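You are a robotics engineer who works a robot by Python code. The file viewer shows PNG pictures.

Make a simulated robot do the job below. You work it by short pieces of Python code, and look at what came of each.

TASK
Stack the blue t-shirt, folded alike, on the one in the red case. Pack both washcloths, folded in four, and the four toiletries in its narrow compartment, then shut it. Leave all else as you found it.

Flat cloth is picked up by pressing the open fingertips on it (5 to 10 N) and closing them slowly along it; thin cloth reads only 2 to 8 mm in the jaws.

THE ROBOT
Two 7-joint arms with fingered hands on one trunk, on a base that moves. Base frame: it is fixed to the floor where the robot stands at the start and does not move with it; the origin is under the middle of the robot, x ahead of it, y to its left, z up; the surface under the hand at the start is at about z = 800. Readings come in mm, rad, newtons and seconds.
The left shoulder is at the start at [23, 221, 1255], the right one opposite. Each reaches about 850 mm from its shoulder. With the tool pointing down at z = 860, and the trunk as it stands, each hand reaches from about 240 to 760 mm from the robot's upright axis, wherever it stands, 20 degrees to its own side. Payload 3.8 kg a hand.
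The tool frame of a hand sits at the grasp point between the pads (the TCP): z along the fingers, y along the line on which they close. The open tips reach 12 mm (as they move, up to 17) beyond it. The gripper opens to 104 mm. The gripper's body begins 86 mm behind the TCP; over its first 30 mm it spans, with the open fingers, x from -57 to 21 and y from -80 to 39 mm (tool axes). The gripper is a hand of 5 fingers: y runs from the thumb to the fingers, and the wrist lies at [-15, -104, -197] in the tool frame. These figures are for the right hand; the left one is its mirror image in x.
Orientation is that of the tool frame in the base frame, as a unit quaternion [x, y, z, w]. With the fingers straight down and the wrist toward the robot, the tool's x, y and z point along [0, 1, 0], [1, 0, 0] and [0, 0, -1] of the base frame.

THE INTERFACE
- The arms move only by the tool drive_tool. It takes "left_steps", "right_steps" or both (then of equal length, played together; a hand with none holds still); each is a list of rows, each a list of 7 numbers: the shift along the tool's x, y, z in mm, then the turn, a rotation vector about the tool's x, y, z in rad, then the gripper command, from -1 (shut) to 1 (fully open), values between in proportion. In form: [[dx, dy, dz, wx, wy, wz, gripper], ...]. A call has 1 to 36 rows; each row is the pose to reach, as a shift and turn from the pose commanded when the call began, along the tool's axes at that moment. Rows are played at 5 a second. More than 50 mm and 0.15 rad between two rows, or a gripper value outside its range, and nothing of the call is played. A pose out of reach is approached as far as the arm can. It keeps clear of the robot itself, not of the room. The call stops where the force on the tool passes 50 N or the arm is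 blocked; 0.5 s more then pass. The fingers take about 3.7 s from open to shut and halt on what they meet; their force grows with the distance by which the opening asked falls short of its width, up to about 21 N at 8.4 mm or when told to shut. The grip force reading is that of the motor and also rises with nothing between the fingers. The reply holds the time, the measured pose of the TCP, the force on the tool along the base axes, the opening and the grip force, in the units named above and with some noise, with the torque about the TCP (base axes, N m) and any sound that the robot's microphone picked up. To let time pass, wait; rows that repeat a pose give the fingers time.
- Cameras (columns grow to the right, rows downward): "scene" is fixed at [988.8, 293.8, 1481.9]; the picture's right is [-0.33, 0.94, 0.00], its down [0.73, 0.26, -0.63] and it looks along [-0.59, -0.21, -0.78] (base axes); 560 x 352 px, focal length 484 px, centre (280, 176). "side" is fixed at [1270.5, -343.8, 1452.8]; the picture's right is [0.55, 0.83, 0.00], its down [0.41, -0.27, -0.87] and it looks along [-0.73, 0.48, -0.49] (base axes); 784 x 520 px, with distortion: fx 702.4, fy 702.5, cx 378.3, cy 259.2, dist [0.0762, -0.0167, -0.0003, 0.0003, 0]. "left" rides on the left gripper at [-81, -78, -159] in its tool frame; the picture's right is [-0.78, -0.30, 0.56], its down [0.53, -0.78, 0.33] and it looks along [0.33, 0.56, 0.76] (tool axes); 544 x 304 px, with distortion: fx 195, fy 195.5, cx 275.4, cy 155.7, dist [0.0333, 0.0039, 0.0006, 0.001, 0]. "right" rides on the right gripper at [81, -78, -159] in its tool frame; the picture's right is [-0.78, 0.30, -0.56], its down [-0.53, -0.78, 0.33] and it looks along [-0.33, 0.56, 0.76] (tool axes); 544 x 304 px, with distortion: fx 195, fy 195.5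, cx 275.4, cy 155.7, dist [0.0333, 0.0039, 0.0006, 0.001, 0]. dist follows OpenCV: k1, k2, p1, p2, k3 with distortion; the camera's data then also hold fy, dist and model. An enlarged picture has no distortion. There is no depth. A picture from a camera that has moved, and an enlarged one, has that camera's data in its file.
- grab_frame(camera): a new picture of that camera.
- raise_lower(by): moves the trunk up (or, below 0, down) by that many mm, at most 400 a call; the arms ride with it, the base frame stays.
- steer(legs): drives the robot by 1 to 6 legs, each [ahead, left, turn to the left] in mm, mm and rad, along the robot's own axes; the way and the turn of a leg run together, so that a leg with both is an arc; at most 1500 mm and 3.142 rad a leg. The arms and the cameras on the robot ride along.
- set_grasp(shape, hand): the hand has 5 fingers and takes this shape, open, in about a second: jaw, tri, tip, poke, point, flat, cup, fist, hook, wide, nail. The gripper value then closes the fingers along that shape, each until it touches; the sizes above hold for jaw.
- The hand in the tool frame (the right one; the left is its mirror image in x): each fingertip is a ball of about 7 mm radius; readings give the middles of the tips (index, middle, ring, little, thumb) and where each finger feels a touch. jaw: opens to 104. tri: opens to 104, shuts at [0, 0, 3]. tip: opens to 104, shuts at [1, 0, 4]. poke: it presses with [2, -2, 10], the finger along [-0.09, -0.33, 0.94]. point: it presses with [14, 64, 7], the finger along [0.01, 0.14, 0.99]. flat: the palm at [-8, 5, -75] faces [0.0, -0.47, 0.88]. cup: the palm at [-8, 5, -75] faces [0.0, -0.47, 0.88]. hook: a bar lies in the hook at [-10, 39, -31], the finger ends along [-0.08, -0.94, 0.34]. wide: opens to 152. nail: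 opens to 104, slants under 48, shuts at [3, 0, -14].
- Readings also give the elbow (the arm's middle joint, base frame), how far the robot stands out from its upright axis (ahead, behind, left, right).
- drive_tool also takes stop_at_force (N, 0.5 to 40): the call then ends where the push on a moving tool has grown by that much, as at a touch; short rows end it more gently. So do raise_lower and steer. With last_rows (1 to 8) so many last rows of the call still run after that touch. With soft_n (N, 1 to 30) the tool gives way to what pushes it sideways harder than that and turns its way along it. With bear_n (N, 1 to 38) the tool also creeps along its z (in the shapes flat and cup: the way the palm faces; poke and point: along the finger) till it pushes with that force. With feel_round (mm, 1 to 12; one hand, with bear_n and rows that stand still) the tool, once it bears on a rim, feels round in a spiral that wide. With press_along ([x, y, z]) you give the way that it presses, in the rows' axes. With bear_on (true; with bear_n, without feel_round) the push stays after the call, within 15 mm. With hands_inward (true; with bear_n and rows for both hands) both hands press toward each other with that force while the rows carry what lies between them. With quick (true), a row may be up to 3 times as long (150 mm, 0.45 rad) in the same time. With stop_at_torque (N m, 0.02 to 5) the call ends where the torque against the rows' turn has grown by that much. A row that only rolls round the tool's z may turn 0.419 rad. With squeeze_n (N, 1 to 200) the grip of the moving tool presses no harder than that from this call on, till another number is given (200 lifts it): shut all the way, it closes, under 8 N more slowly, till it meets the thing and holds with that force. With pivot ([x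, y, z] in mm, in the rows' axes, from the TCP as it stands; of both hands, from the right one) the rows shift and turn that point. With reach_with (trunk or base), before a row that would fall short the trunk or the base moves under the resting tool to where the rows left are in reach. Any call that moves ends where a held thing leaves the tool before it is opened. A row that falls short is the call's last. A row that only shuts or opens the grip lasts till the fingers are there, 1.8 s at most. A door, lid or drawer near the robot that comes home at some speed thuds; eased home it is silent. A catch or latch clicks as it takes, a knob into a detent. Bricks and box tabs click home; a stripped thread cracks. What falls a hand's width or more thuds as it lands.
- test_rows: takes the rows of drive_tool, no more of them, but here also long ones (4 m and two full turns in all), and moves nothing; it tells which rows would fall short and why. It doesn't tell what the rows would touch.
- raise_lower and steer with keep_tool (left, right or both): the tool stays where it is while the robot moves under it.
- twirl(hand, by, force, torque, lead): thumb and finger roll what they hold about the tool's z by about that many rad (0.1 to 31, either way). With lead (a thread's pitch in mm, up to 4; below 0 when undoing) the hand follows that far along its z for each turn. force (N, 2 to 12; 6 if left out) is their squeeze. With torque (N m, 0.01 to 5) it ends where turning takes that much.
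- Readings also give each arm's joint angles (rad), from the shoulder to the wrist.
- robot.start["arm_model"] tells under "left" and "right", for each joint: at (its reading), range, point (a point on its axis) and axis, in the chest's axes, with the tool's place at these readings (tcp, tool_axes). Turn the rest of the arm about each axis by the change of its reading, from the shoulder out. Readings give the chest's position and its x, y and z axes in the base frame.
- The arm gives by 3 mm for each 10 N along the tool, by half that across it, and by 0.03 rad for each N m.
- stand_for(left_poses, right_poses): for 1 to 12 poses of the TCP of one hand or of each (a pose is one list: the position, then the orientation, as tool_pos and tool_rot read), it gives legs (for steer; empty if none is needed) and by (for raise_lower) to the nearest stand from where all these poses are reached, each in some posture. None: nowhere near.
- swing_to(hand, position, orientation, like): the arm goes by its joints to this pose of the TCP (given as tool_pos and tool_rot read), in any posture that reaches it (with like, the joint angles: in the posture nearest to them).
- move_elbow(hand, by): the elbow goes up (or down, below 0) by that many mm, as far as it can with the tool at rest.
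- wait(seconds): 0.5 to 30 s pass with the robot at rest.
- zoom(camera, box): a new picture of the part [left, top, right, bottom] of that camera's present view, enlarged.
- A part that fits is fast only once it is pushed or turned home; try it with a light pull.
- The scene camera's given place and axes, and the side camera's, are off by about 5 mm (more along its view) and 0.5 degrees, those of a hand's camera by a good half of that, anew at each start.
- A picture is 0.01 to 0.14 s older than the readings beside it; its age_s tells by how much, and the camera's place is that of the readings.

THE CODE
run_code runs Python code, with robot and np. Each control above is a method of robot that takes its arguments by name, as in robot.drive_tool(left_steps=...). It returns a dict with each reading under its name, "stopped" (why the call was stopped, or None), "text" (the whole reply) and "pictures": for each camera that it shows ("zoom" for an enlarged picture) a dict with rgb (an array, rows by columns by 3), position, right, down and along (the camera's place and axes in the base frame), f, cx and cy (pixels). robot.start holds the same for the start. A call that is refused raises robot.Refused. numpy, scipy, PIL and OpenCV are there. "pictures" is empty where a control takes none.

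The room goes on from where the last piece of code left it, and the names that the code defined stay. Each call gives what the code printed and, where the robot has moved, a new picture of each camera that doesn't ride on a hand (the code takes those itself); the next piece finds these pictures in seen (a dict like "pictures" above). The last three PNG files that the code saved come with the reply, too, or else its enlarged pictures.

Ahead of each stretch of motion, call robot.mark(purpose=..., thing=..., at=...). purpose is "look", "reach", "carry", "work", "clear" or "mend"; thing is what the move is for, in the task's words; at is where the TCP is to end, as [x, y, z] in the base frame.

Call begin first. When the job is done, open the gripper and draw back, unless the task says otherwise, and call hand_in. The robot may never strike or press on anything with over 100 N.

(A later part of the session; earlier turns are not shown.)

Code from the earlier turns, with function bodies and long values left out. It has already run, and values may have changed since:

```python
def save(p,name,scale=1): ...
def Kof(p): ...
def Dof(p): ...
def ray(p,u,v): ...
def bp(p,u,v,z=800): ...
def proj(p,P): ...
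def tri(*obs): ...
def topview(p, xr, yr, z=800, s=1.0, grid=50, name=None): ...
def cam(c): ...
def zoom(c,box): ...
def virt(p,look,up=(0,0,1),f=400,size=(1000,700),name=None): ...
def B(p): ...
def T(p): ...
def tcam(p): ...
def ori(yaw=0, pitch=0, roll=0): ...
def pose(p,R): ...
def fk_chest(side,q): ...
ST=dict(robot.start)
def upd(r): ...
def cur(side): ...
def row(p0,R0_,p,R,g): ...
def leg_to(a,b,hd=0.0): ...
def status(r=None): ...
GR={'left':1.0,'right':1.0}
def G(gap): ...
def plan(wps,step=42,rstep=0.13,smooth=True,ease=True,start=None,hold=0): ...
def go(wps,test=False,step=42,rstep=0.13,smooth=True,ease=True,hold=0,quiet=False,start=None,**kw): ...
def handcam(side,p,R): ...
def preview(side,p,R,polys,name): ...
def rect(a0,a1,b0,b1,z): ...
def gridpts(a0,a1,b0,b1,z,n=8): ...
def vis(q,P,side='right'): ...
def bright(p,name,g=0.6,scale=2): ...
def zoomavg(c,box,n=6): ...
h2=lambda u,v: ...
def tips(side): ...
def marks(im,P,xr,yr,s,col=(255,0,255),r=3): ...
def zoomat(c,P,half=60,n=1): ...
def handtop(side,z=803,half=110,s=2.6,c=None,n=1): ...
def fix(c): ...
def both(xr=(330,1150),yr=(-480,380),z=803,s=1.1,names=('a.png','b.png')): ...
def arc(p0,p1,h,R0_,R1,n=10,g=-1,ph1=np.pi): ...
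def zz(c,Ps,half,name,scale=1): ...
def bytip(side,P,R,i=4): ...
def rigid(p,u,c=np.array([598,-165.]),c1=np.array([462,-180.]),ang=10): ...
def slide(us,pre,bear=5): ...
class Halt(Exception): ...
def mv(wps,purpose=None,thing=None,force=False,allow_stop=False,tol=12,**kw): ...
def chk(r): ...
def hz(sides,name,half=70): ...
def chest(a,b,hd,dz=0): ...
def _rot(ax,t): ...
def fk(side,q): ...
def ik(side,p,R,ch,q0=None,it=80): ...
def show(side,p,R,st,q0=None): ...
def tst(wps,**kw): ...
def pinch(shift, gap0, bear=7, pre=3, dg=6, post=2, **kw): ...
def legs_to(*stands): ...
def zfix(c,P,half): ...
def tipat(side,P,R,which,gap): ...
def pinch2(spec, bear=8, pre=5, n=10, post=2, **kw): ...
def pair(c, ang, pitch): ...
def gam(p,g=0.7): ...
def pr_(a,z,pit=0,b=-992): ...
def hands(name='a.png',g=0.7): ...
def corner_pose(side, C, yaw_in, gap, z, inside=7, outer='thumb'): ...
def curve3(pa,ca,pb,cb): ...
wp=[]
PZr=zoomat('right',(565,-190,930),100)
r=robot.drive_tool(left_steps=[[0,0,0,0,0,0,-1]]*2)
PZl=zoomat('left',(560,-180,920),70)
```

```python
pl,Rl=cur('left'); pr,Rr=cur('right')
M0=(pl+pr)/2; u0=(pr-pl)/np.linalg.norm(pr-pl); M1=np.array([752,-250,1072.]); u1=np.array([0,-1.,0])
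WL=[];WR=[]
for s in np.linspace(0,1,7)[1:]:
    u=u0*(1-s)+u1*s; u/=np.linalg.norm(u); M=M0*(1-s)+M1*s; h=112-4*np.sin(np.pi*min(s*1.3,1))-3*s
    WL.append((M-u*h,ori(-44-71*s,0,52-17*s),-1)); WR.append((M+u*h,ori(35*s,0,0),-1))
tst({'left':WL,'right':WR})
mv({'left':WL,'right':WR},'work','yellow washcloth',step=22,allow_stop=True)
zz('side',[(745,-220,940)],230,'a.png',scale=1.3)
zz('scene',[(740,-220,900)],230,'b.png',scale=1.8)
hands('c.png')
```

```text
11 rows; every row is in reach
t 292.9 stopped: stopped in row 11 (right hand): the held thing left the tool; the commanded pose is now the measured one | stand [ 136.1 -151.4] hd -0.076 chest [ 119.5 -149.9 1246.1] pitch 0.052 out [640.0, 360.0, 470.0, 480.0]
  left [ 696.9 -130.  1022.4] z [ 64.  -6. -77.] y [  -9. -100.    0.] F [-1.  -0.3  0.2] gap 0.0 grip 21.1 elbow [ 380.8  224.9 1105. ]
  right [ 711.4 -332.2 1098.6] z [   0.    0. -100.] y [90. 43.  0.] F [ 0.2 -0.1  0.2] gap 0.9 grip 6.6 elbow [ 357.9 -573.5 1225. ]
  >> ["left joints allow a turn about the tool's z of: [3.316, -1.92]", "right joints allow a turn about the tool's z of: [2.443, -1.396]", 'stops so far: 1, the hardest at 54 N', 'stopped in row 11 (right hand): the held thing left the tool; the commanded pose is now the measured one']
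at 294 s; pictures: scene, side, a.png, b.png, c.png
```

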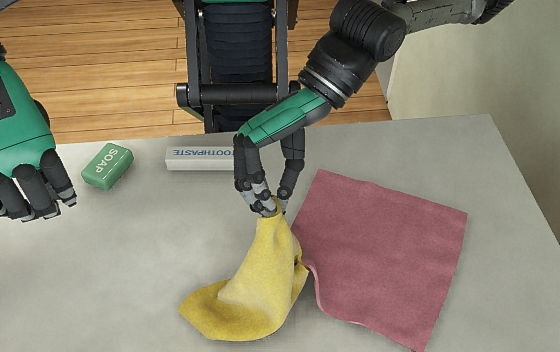

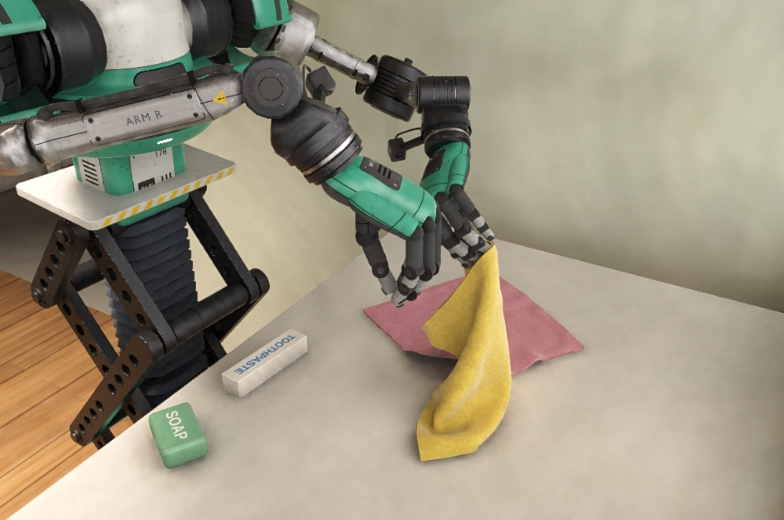

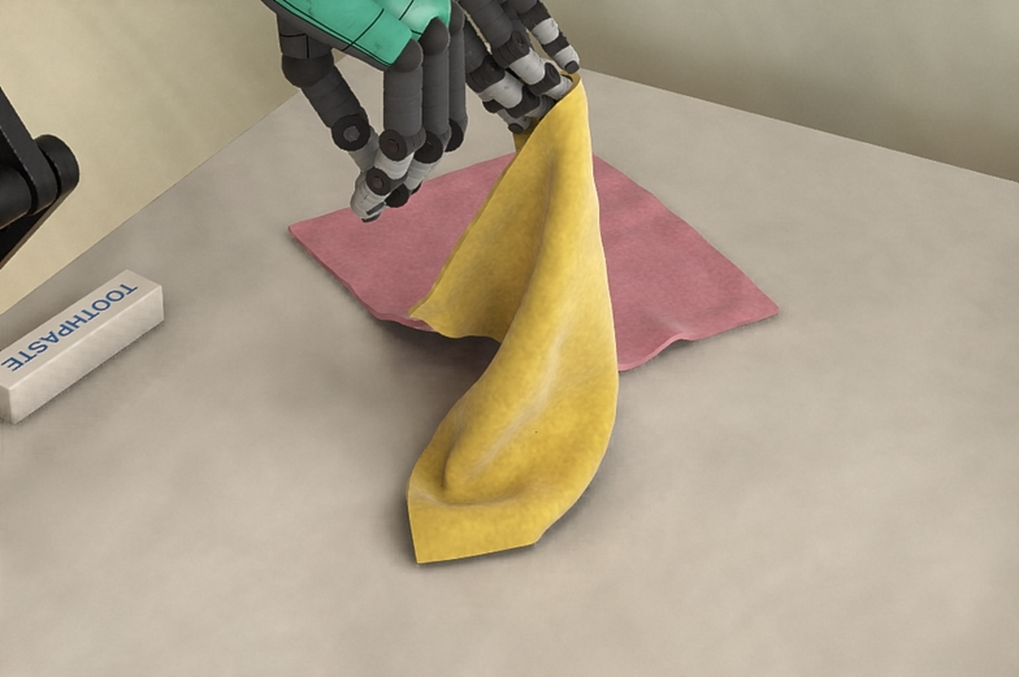

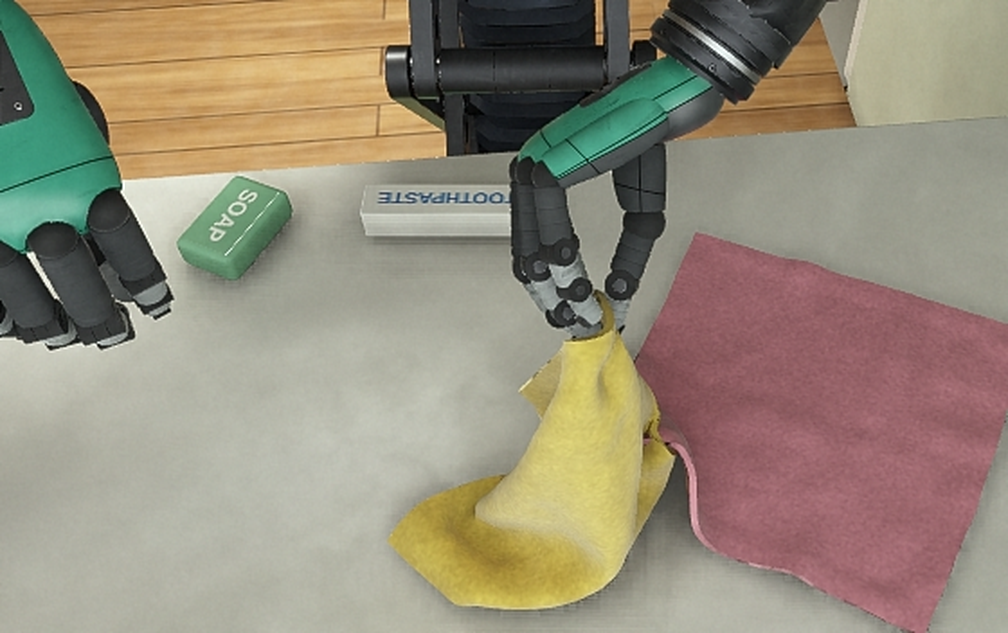

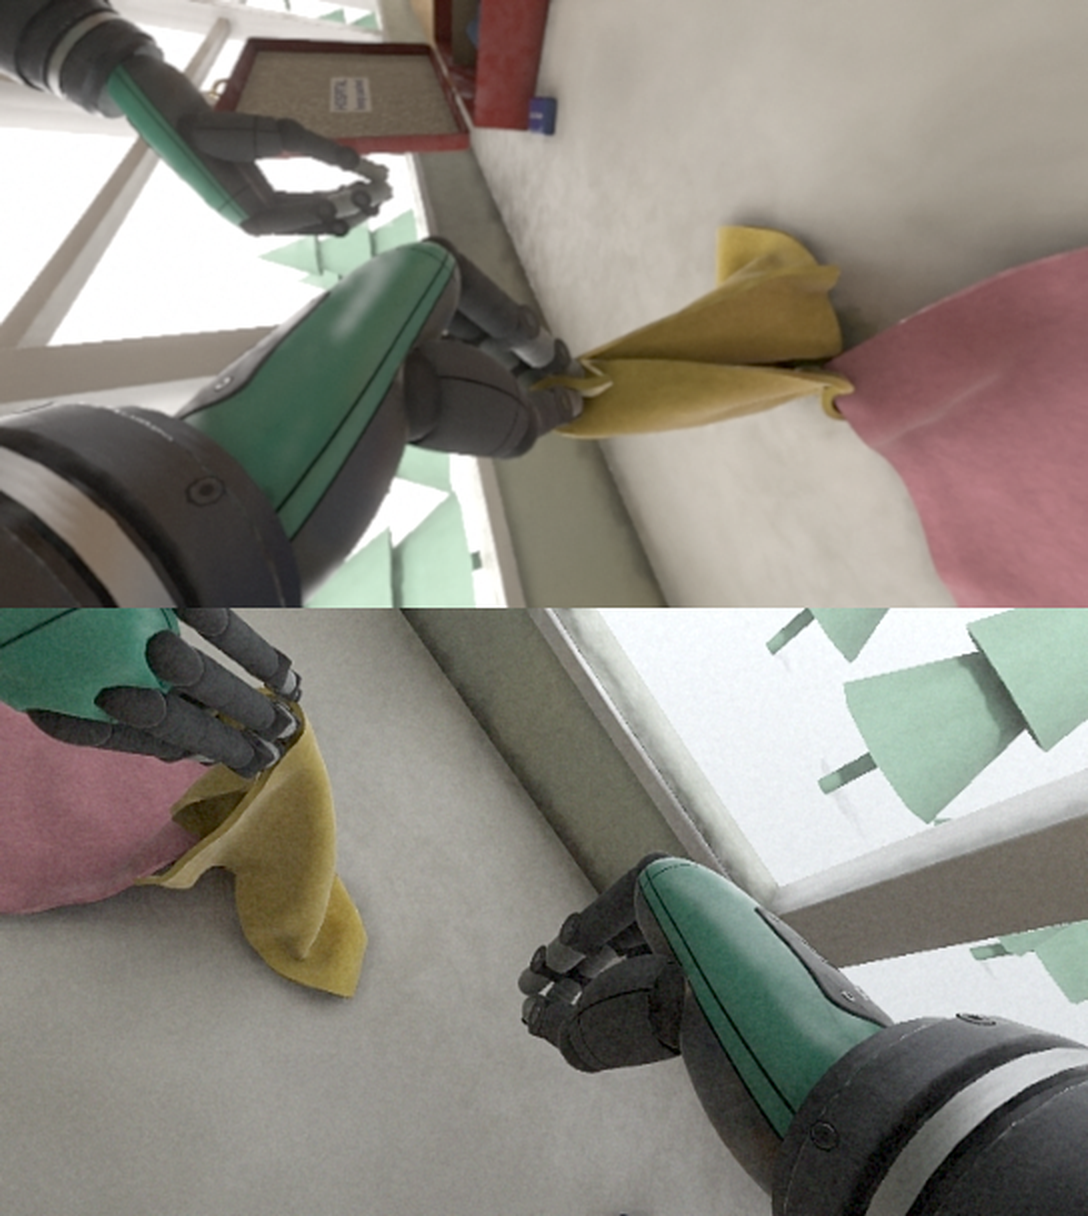

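```python
PZr=zoomat('right',(640,-180,860),110); PZs=zoomat('side',(640,-180,860),110); PZc=zoomat('scene',(660,-170,860),110)
bright(PZr,'a.png',0.7,2); save(PZs,'b.png',1.3); save(PZc,'c.png',1.8)
```

```text
at 297 s; pictures: a.png, b.png, c.png
```

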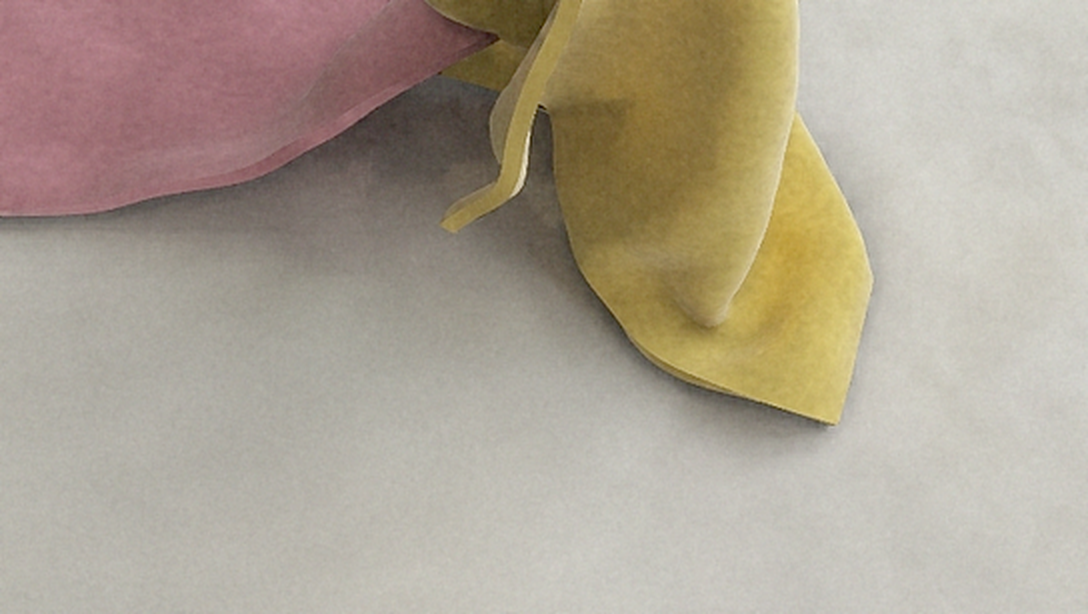

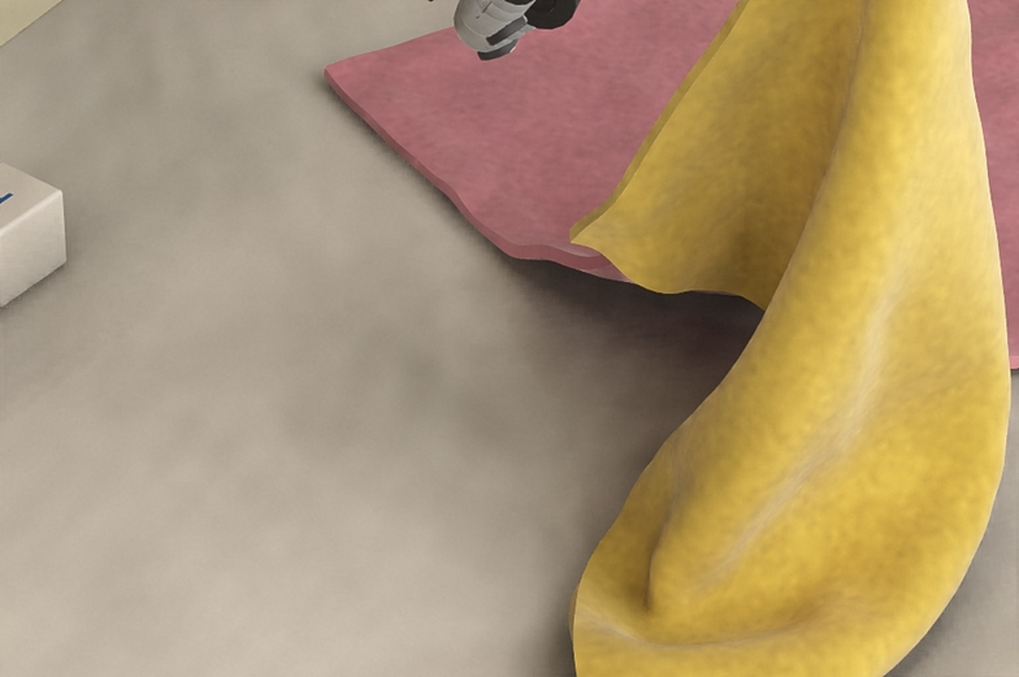

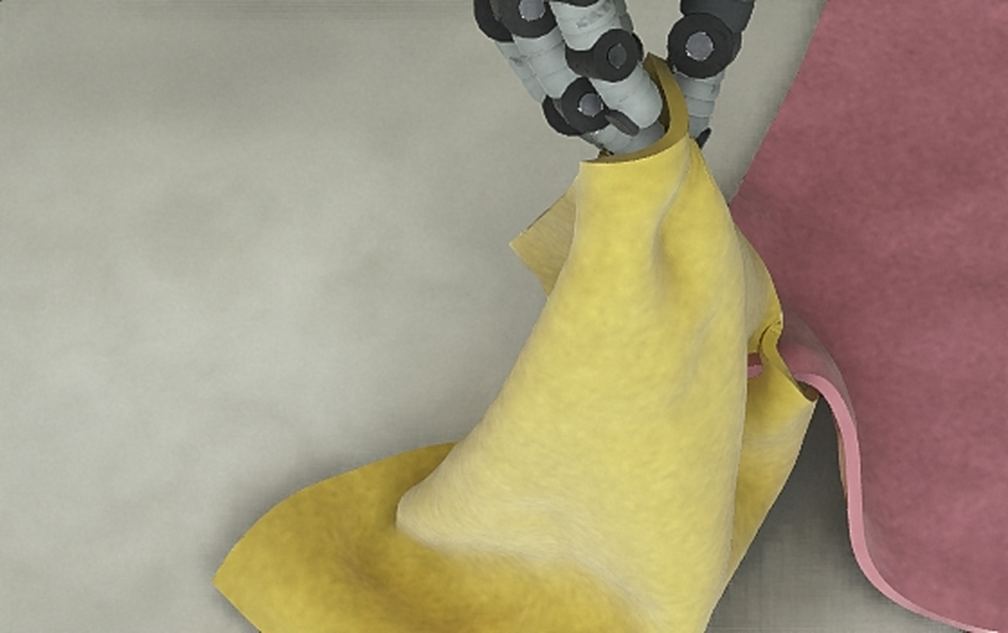

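```python
print('Y3',tri((PZr,448/2,228/2),(PZs,572/1.3,240/1.3),(PZc,510/1.8,243/1.8)), tri((PZs,572/1.3,240/1.3),(PZc,510/1.8,243/1.8)))
print('bend',tri((PZr,512/2,188/2),(PZs,612/1.3,200/1.3)))
print('bottom',tri((PZr,492/2,125/2),(PZs,645/1.3,288/1.3)))
print('Y4',bp(PZr,835/2,425/2,803),bp(PZc,215/1.8,580/1.8,803))
print('link',bp(PZc,755/1.8,365/1.8,860), 'Y1',bp(PZr,440/2,75/2,803))
both((440,900),(-440,280),803,1.8,names=('a.png','b.png'))
```

```text
Y3 (array([ 644.2, -161.7,  885.5]), [6.7, 4.2, 6.3]) (array([ 651.7, -167.1,  892.4]), [0.1, 0.1])
bend (array([ 657.1, -158.3,  902.2]), [2.4, 2.4])
bottom (array([ 662.8, -126.5,  857.4]), [7.2, 7.2])
Y4 [ 709.2 -265.5  803. ] [ 713.4 -270.4  803. ]
link [683.8 -93.4 860. ] Y1 [672.7 -72.2 803. ]
at 297 s; pictures: a.png, b.png
```

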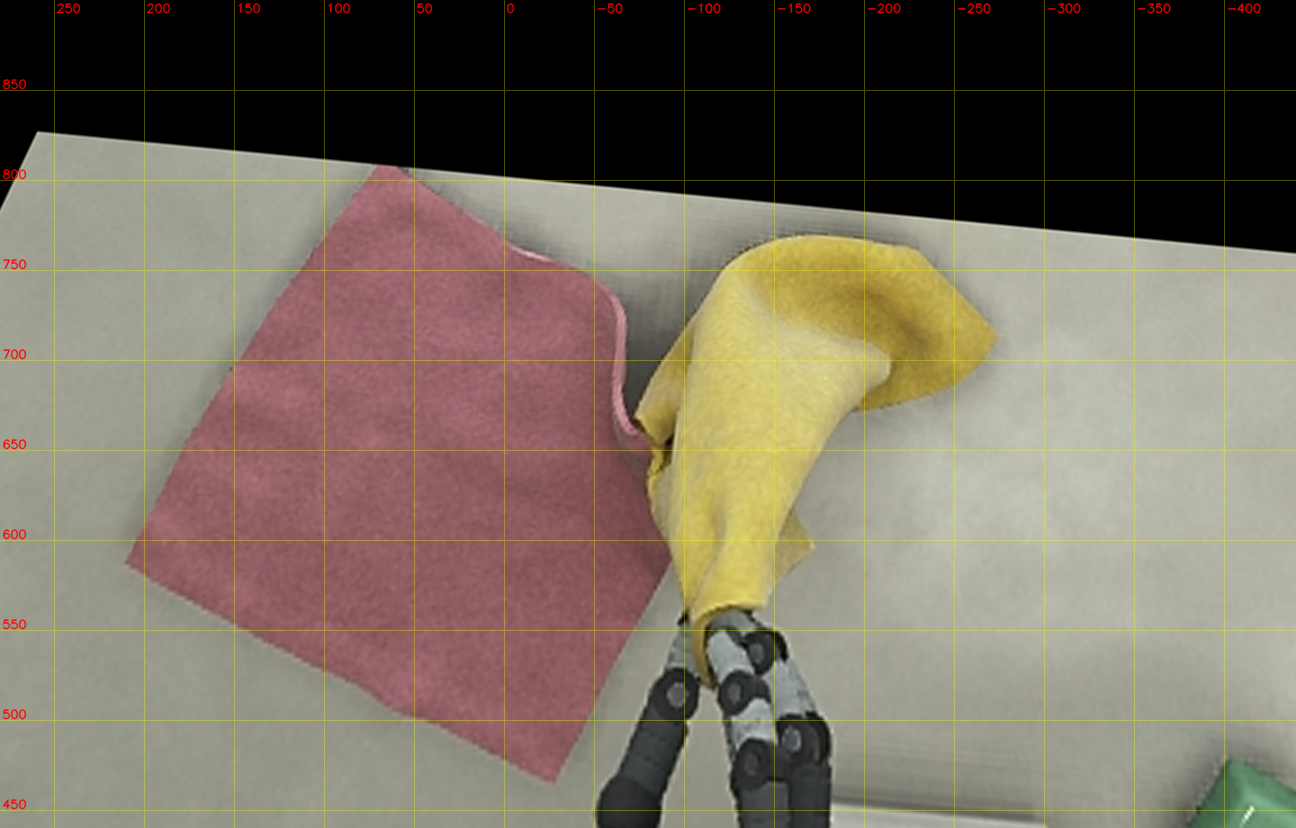

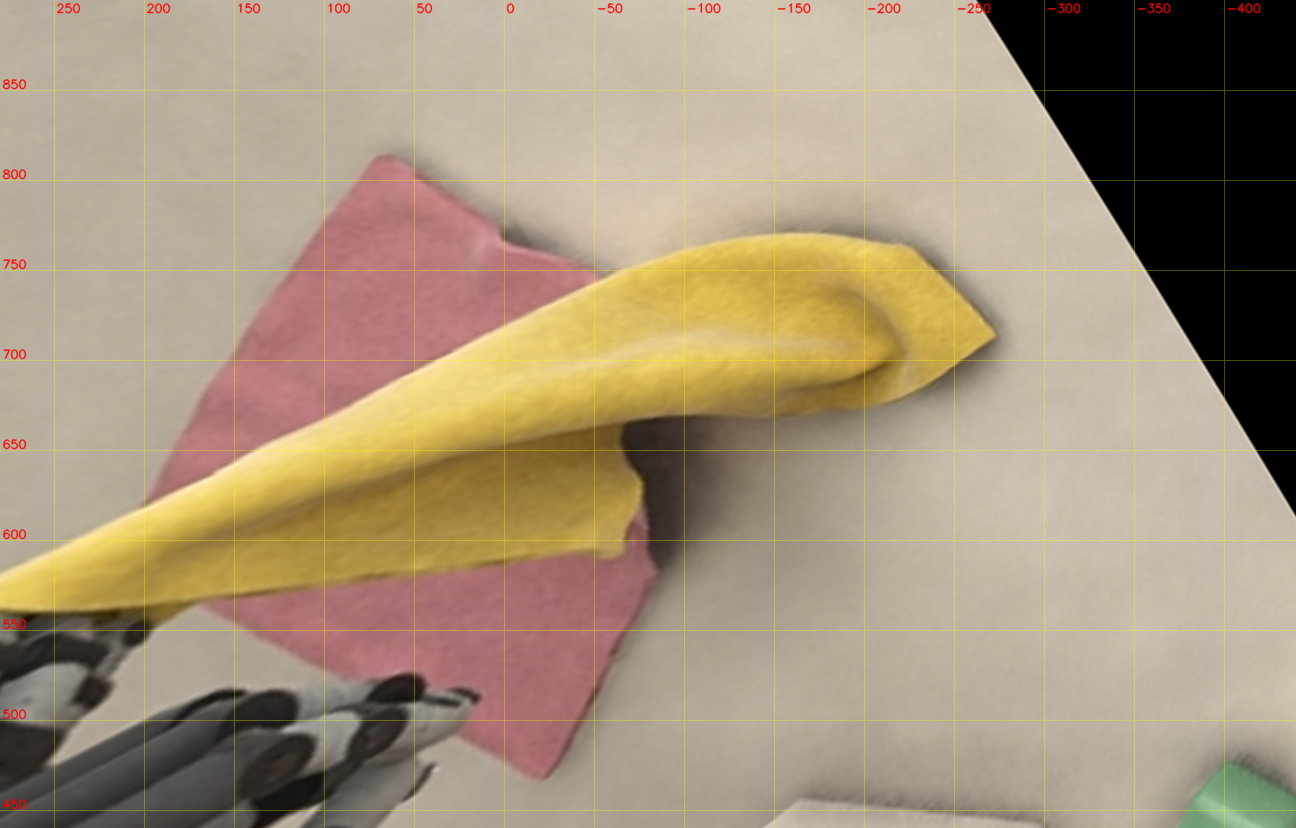

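```python
Rb=ori(-15,0,50); pb=np.array([655,-146,893.])
w={'right':[((650,-290,990),ori(0,0,30),G(34)),(pb-Rb[:,2]*45,Rb,G(34))]}
tst(w)
mv(w,'mend','yellow washcloth',step=25,allow_stop=True)
PZr=zoomat('right',(655,-160,895),70); PZs=zoomat('side',(650,-170,895),90); PZc=zoomat('scene',(650,-170,895),80)
bright(PZr,'a.png',0.7,2); save(PZs,'b.png',1.3); save(PZc,'c.png',1.8)
print(tips('right'))
```

```text
10 rows; every row is in reach
t 299.4 stopped: None | stand [ 136.1 -151.4] hd -0.076 chest [ 120.  -150.  1246.2] pitch 0.053 out [600.0, 360.0, 470.0, 470.0]
  left [ 697.4 -130.1 1022.2] z [ 64.  -6. -77.] y [  -9. -100.    0.] F [-0.4 -0.5  0.4] gap 0.0 grip 21.1 elbow [ 381.7  224.3 1105.1]
  right [ 645.8 -179.7  921.8] z [ 20.  74. -65.] y [ 97. -26.  -0.] F [-0.2 -0.1 -0.4] gap 34.0 grip 0.1 elbow [ 287.3 -555.1 1064. ]
  >> ["right joints allow a turn about the tool's z of: [2.443, -6.109]", 'stops so far: 1, the hardest at 54 N']
[[ 670.9 -180.   922.7]
 [ 668.2 -189.8  910.7]
 [ 664.7 -204.1  900.1]
 [ 662.5 -221.2  898.3]
 [ 622.3 -170.8  919.2]]
at 299 s; pictures: scene, side, a.png, b.png, c.png
```

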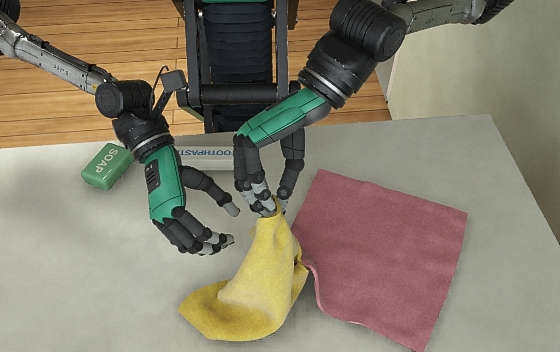

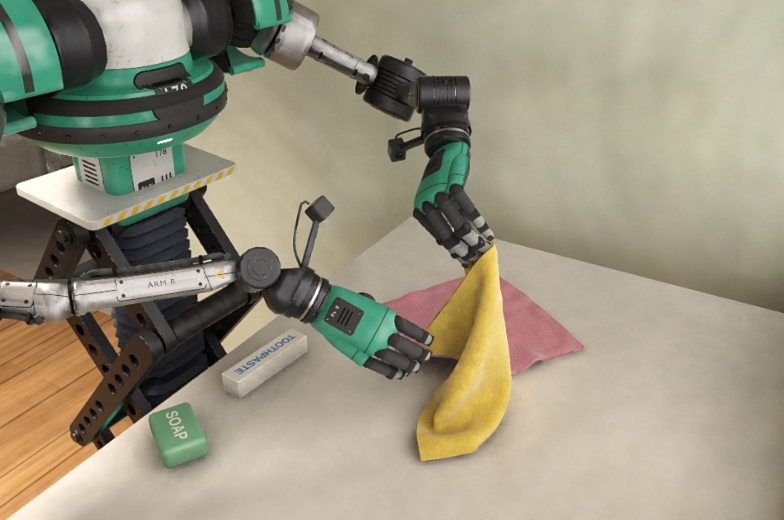

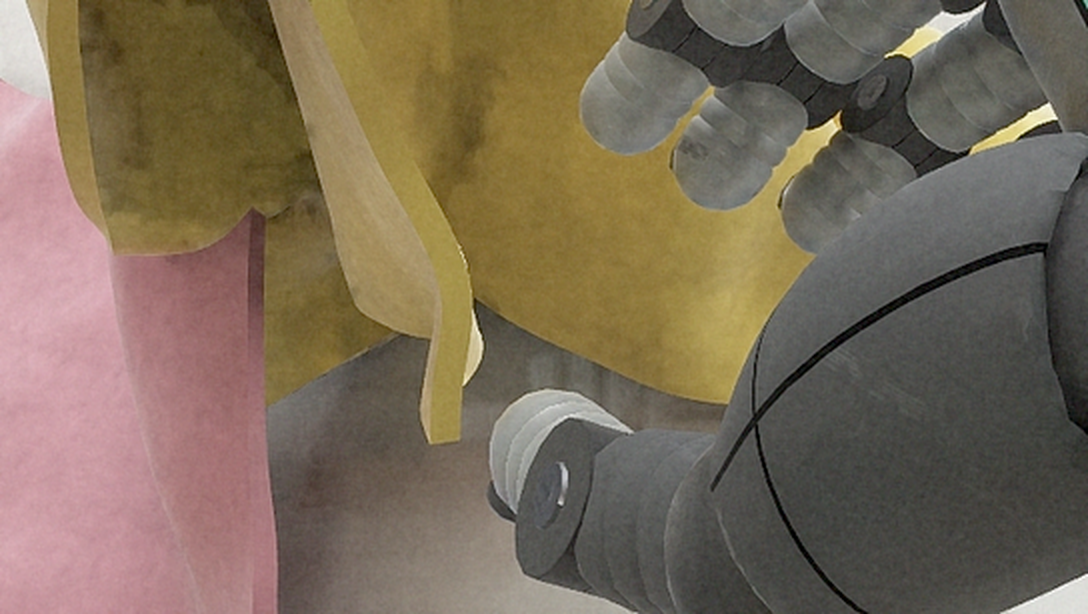

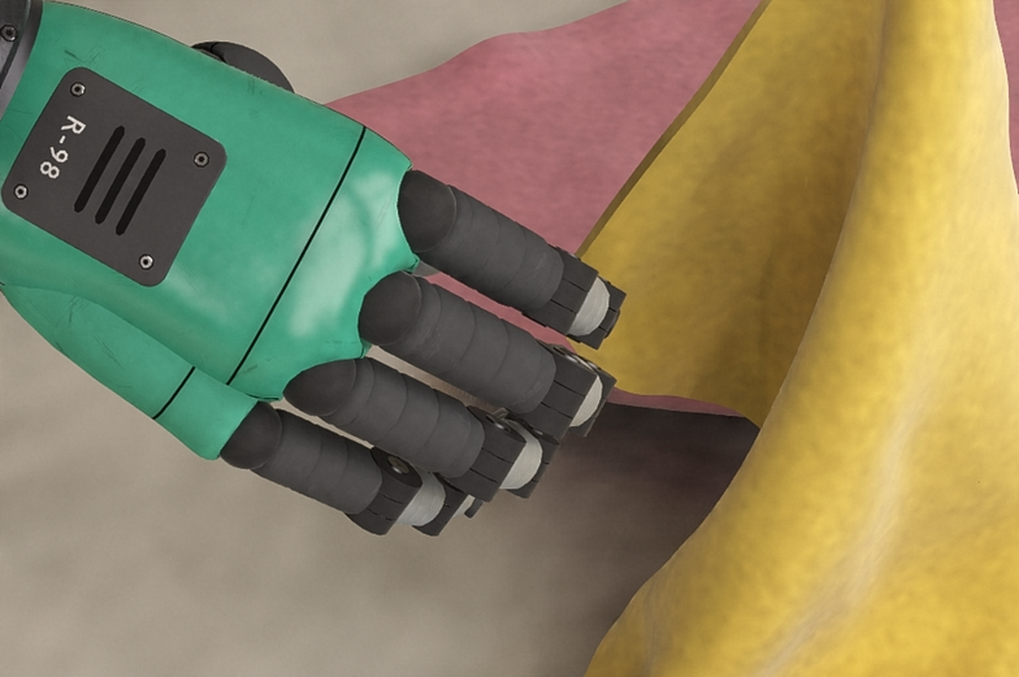

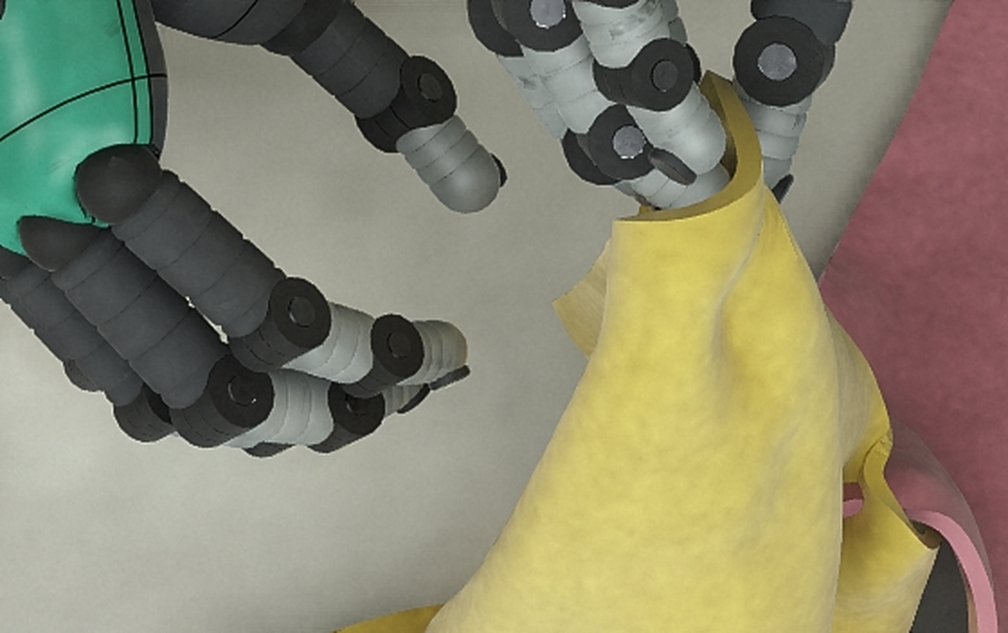

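```python
t=tips('right')
print('tip',tri((PZr,443/2,438/2),(PZc,553/1.8,303/1.8)))
print('thumb',tri((PZr,540/2,440/2),(PZc,468/1.8,183/1.8)),t[4])
print('index',tri((PZr,627/2,108/2),(PZc,440/1.8,347/1.8)),t[0])
for z in (880,890,900): print(z,[bp(PZr,u/2,v/2,z).round(0) for u,v in [(443,438),(470,365),(452,285),(355,300)]])
```

```text
tip (array([ 640.2, -152. ,  891.2]), [7.6, 7.6])
thumb (array([ 626.2, -172.2,  918.5]), [3.8, 3.8]) [ 622.3 -170.8  919.2]
index (array([ 671.2, -180.4,  921.4]), [2.9, 2.9]) [ 670.9 -180.   922.7]
880 [array([ 643., -140.,  880.]), array([ 655., -143.,  880.]), array([ 669., -138.,  880.]), array([ 667., -121.,  880.])]
890 [array([ 639., -144.,  890.]), array([ 650., -147.,  890.]), array([ 663., -142.,  890.]), array([ 662., -126.,  890.])]
900 [array([ 634., -148.,  900.]), array([ 645., -151.,  900.]), array([ 658., -146.,  900.]), array([ 656., -131.,  900.])]
at 299 s; pictures: none, as the robot has not moved
```

```python
Rb=ori(-40,0,50); pb=np.array([657,-141,889.])
w={'right':[(pb-Rb[:,2]*28,Rb,G(34)),(pb,Rb,G(34))]}
tst(w)
mv(w,'mend','yellow washcloth',step=10,allow_stop=True)
PZr=zoomat('right',pb,60); PZs=zoomat('side',(650,-160,895),80); PZl=zoomat('left',pb,70)
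bright(PZr,'a.png',0.7,2); save(PZs,'b.png',1.3); bright(PZl,'c.png',0.7,2)
print(tips('right'))
```

```text
6 rows; every row is in reach
t 301.5 stopped: None | stand [ 136.1 -151.4] hd -0.076 chest [ 119.9 -150.  1246.3] pitch 0.052 out [600.0, 360.0, 470.0, 370.0]
  left [ 697.4 -130.  1022.1] z [ 64.  -6. -77.] y [  -9. -100.    0.] F [-0.1 -0.3  0. ] gap 0.0 grip 21.6 elbow [ 380.2  224.  1106.1]
  right [ 657.5 -140.4  889.6] z [ 49.  59. -64.] y [ 77. -64.  -0.] F [-0.6 -0.2 -0.8] gap 34.0 grip 0.1 elbow [ 276.9 -461.   998. ]
  >> ["right joints allow a turn about the tool's z of: [2.094, -1.047]", 'stops so far: 1, the hardest at 54 N']
[[ 680.2 -151.1  890.5]
 [ 673.7 -158.9  878.4]
 [ 664.6 -170.3  867.8]
 [ 655.5 -184.9  865.9]
 [ 639.8 -122.5  887. ]]
at 301 s; pictures: scene, side, a.png, b.png, c.png
```

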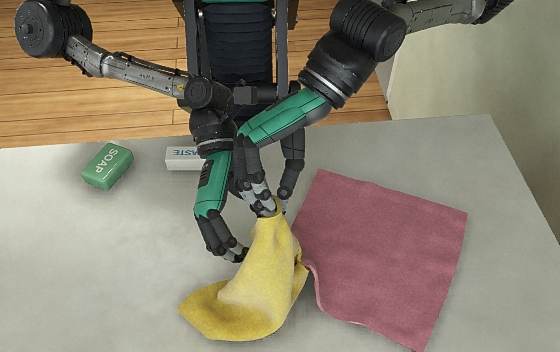

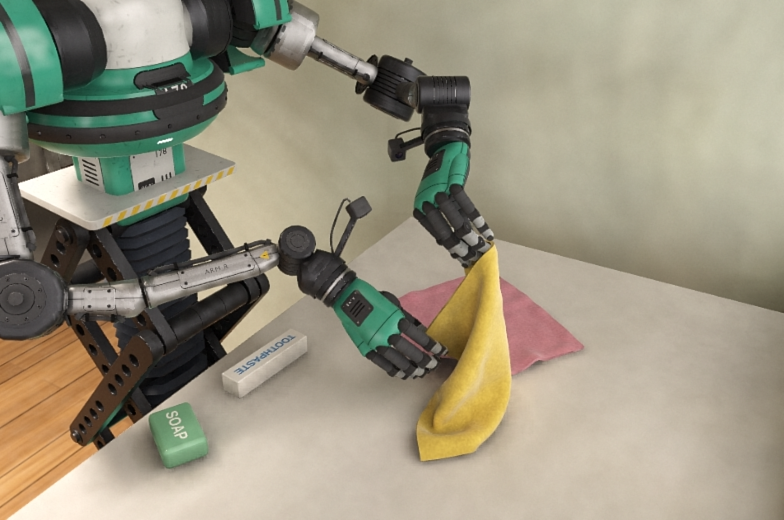

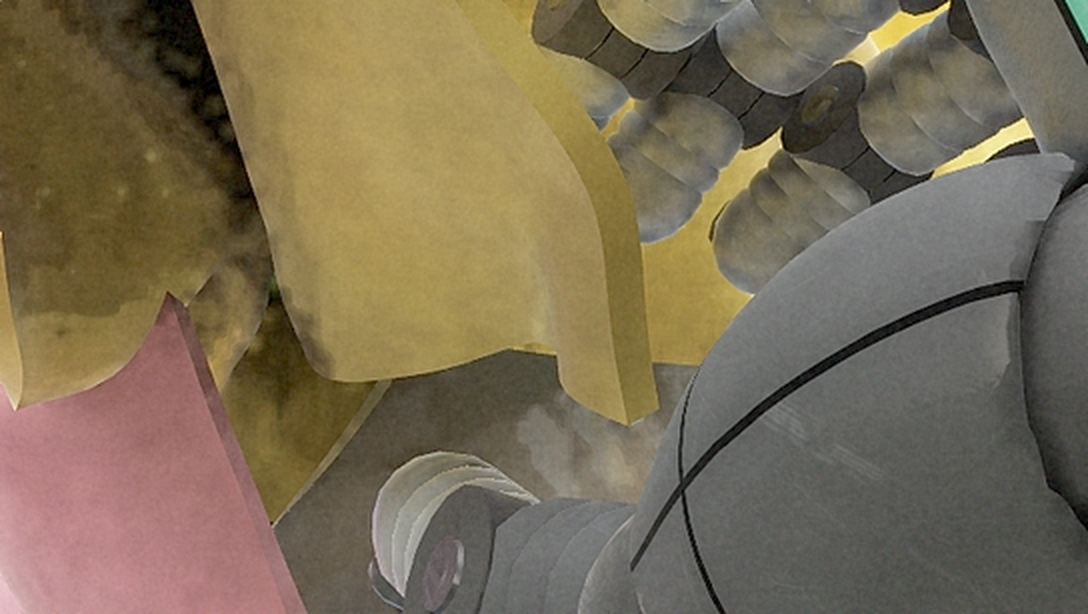

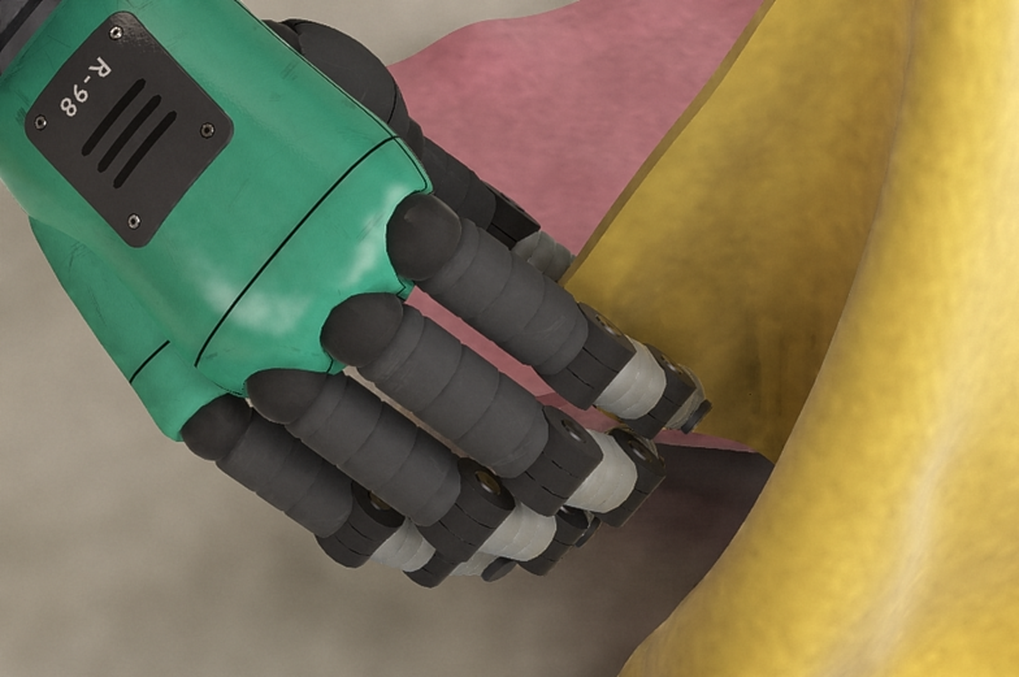

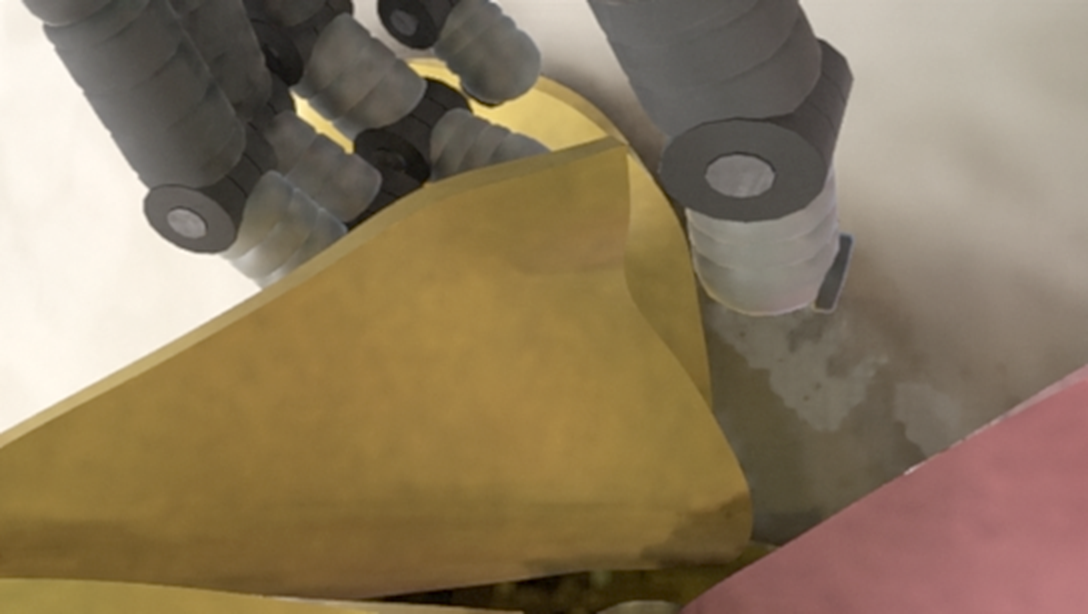

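```python
p,R=cur('right')
def tl(P): return (R.T@(P-p)).round(0)
for nm,a_,b_ in [('tip',(640,420),(620,143)),('kink',(545,355),(630,285)),('bottom',(335,380),(750,520)),('edgebend',(615,190),(400,208)),('thumb',(435,515),(765,262))]:
    P,e=tri((PZr,a_[0]/2,a_[1]/2),(PZl,b_[0]/2,b_[1]/2)); print(nm,P.round(0),e,tl(P))
print(tl(tips('right')[4]))
```

```text
tip [ 632. -145.  900.] [2.5, 2.5] [ -5. -17. -21.]
kink [ 652. -138.  885.] [2.3, 2.3] [-5. -5.  2.]
bottom [ 676. -112.  863.] [1.8, 1.8] [ 1. -4. 43.]
edgebend [ 646. -152.  919.] [0.4, 0.4] [ 12.  -1. -31.]
thumb [ 634. -123.  896.] [3.3, 3.3] [  4. -29.  -5.]
[ -0. -25.   4.]
at 301 s; pictures: none, as the robot has not moved
```

```python
robot.mark(purpose='mend',thing='yellow washcloth',at=list(map(float,B(p+R[:,0]*13))))
r=robot.drive_tool(right_steps=[[7,-2,-1,0,0,0,G(30)],[13,-3,-2,0,0,0,G(20)],[13,-3,-2,0,0,0,-1],[13,-3,-2,0,0,0,-1]]); GR['right']=-1; upd(r); status()
if ST['right_gripper_force']<15:
    r=robot.drive_tool(right_steps=[[0,0,0,0,0,0,-1]]*2); upd(r); status()
PZr=zoomat('right',pb,60); PZl=zoomat('left',pb,70)
bright(PZr,'a.png',0.7,2); bright(PZl,'c.png',0.7,2)
```

```text
t 304.1 stopped: None | stand [ 136.1 -151.4] hd -0.076 chest [ 119.9 -150.  1246.3] pitch 0.052 out [600.0, 360.0, 470.0, 360.0]
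  left [ 697.3 -130.  1022. ] z [ 64.  -6. -77.] y [  -9. -100.    0.] F [-0.7 -0.4  0.1] gap 0.0 grip 21.1 elbow [ 380.5  223.8 1104.9]
  right [ 659.2 -133.7  900.5] z [ 49.  59. -64.] y [ 77. -64.  -0.] F [-0.   0.2 -0.1] gap 0.0 grip 21.4 elbow [ 280.9 -455.2  998. ]
at 304 s; pictures: scene, side, a.png, c.png
```

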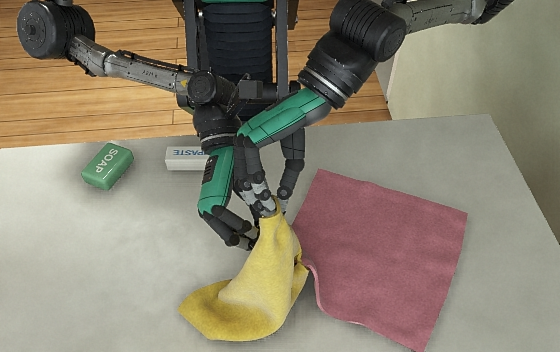

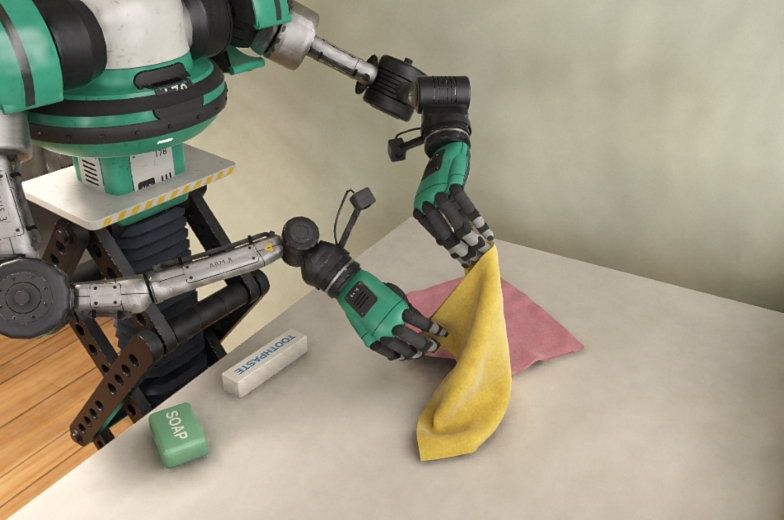

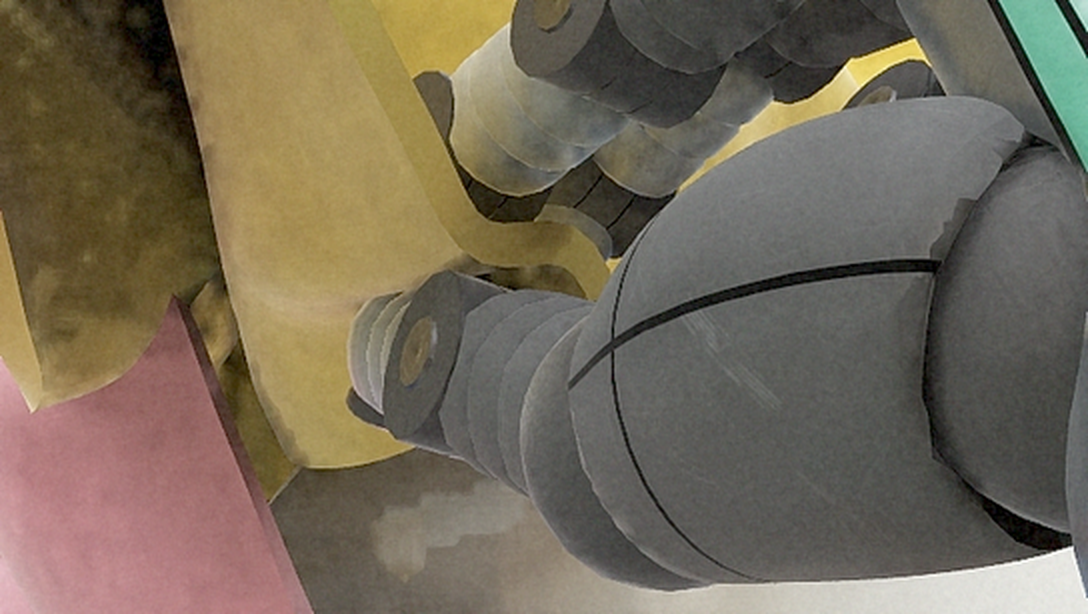

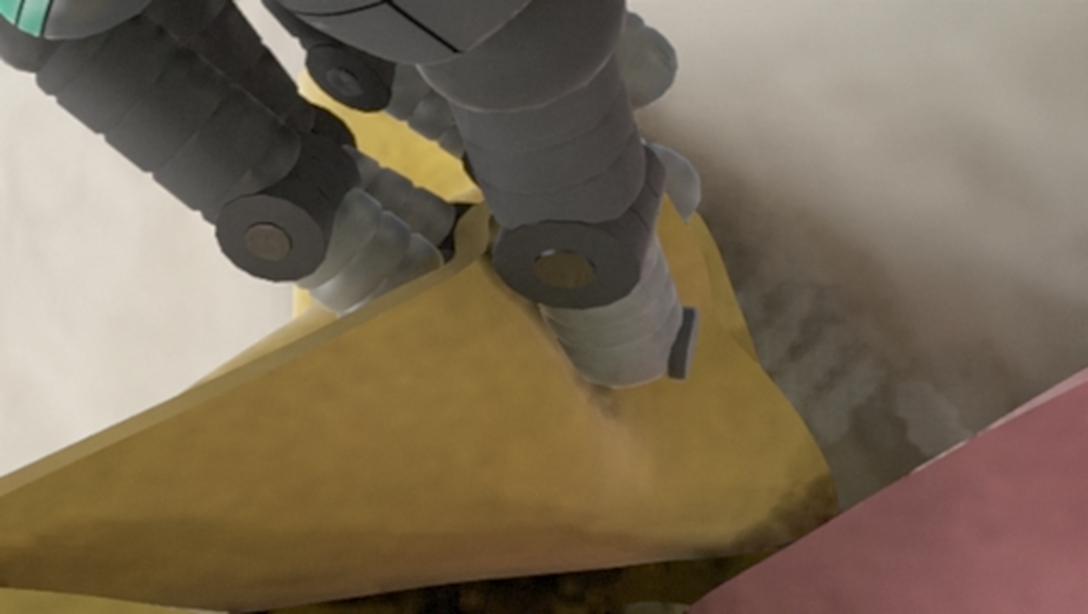

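```python
status()
WL=[((705,-128,1028),ori(-100,0,38),-1),((725,-126,1040),ori(-112,0,33),-1),((742,-124,1052),ori(-125,0,30),-1)]
WR=[((642,-200,922),ori(-28,0,45),-1),((680,-278,990),ori(-12,0,32),-1),((738,-316,1052),ori(0,0,20),-1)]
tst({'left':WL,'right':WR})
mv({'left':WL,'right':WR},'work','yellow washcloth',step=22,allow_stop=True)
zz('side',[(745,-220,940)],230,'a.png',scale=1.3)
zz('scene',[(740,-220,900)],230,'b.png',scale=1.8)
hands('c.png')
```

```text
t 304.1 stopped: None | stand [ 136.1 -151.4] hd -0.076 chest [ 119.9 -150.  1246.3] pitch 0.052 out [600.0, 360.0, 470.0, 360.0]
  left [ 697.3 -130.  1022. ] z [ 64.  -6. -77.] y [  -9. -100.    0.] F [-0.7 -0.4  0.1] gap 0.0 grip 21.1 elbow [ 380.5  223.8 1104.9]
  right [ 659.2 -133.7  900.5] z [ 49.  59. -64.] y [ 77. -64.  -0.] F [-0.   0.2 -0.1] gap 0.0 grip 21.4 elbow [ 280.9 -455.2  998. ]
8 rows; every row is in reach
t 307.4 stopped: None | stand [ 136.1 -151.4] hd -0.076 chest [ 119.9 -150.  1246.2] pitch 0.053 out [660.0, 360.0, 400.0, 470.0]
  left [ 741.5 -125.4 1052.1] z [ 41. -29. -87.] y [-57. -82.   0.] F [-2.1 -4.1  1. ] gap 0.0 grip 20.9 elbow [ 442.4  149.1 1155. ]
  right [ 737.6 -314.7 1053.6] z [ -0.  34. -94.] y [100.   0.  -0.] F [ 0.1  3.  -0.3] gap 0.0 grip 21.2 elbow [ 356.2 -560.7 1167. ]
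  >> ["left joints allow a turn about the tool's z of: [1.571, -4.014]", "right joints allow a turn about the tool's z of: [1.92, -1.571]", 'stops so far: 1, the hardest at 54 N']
at 309 s; pictures: scene, side, a.png, b.png, c.png
```

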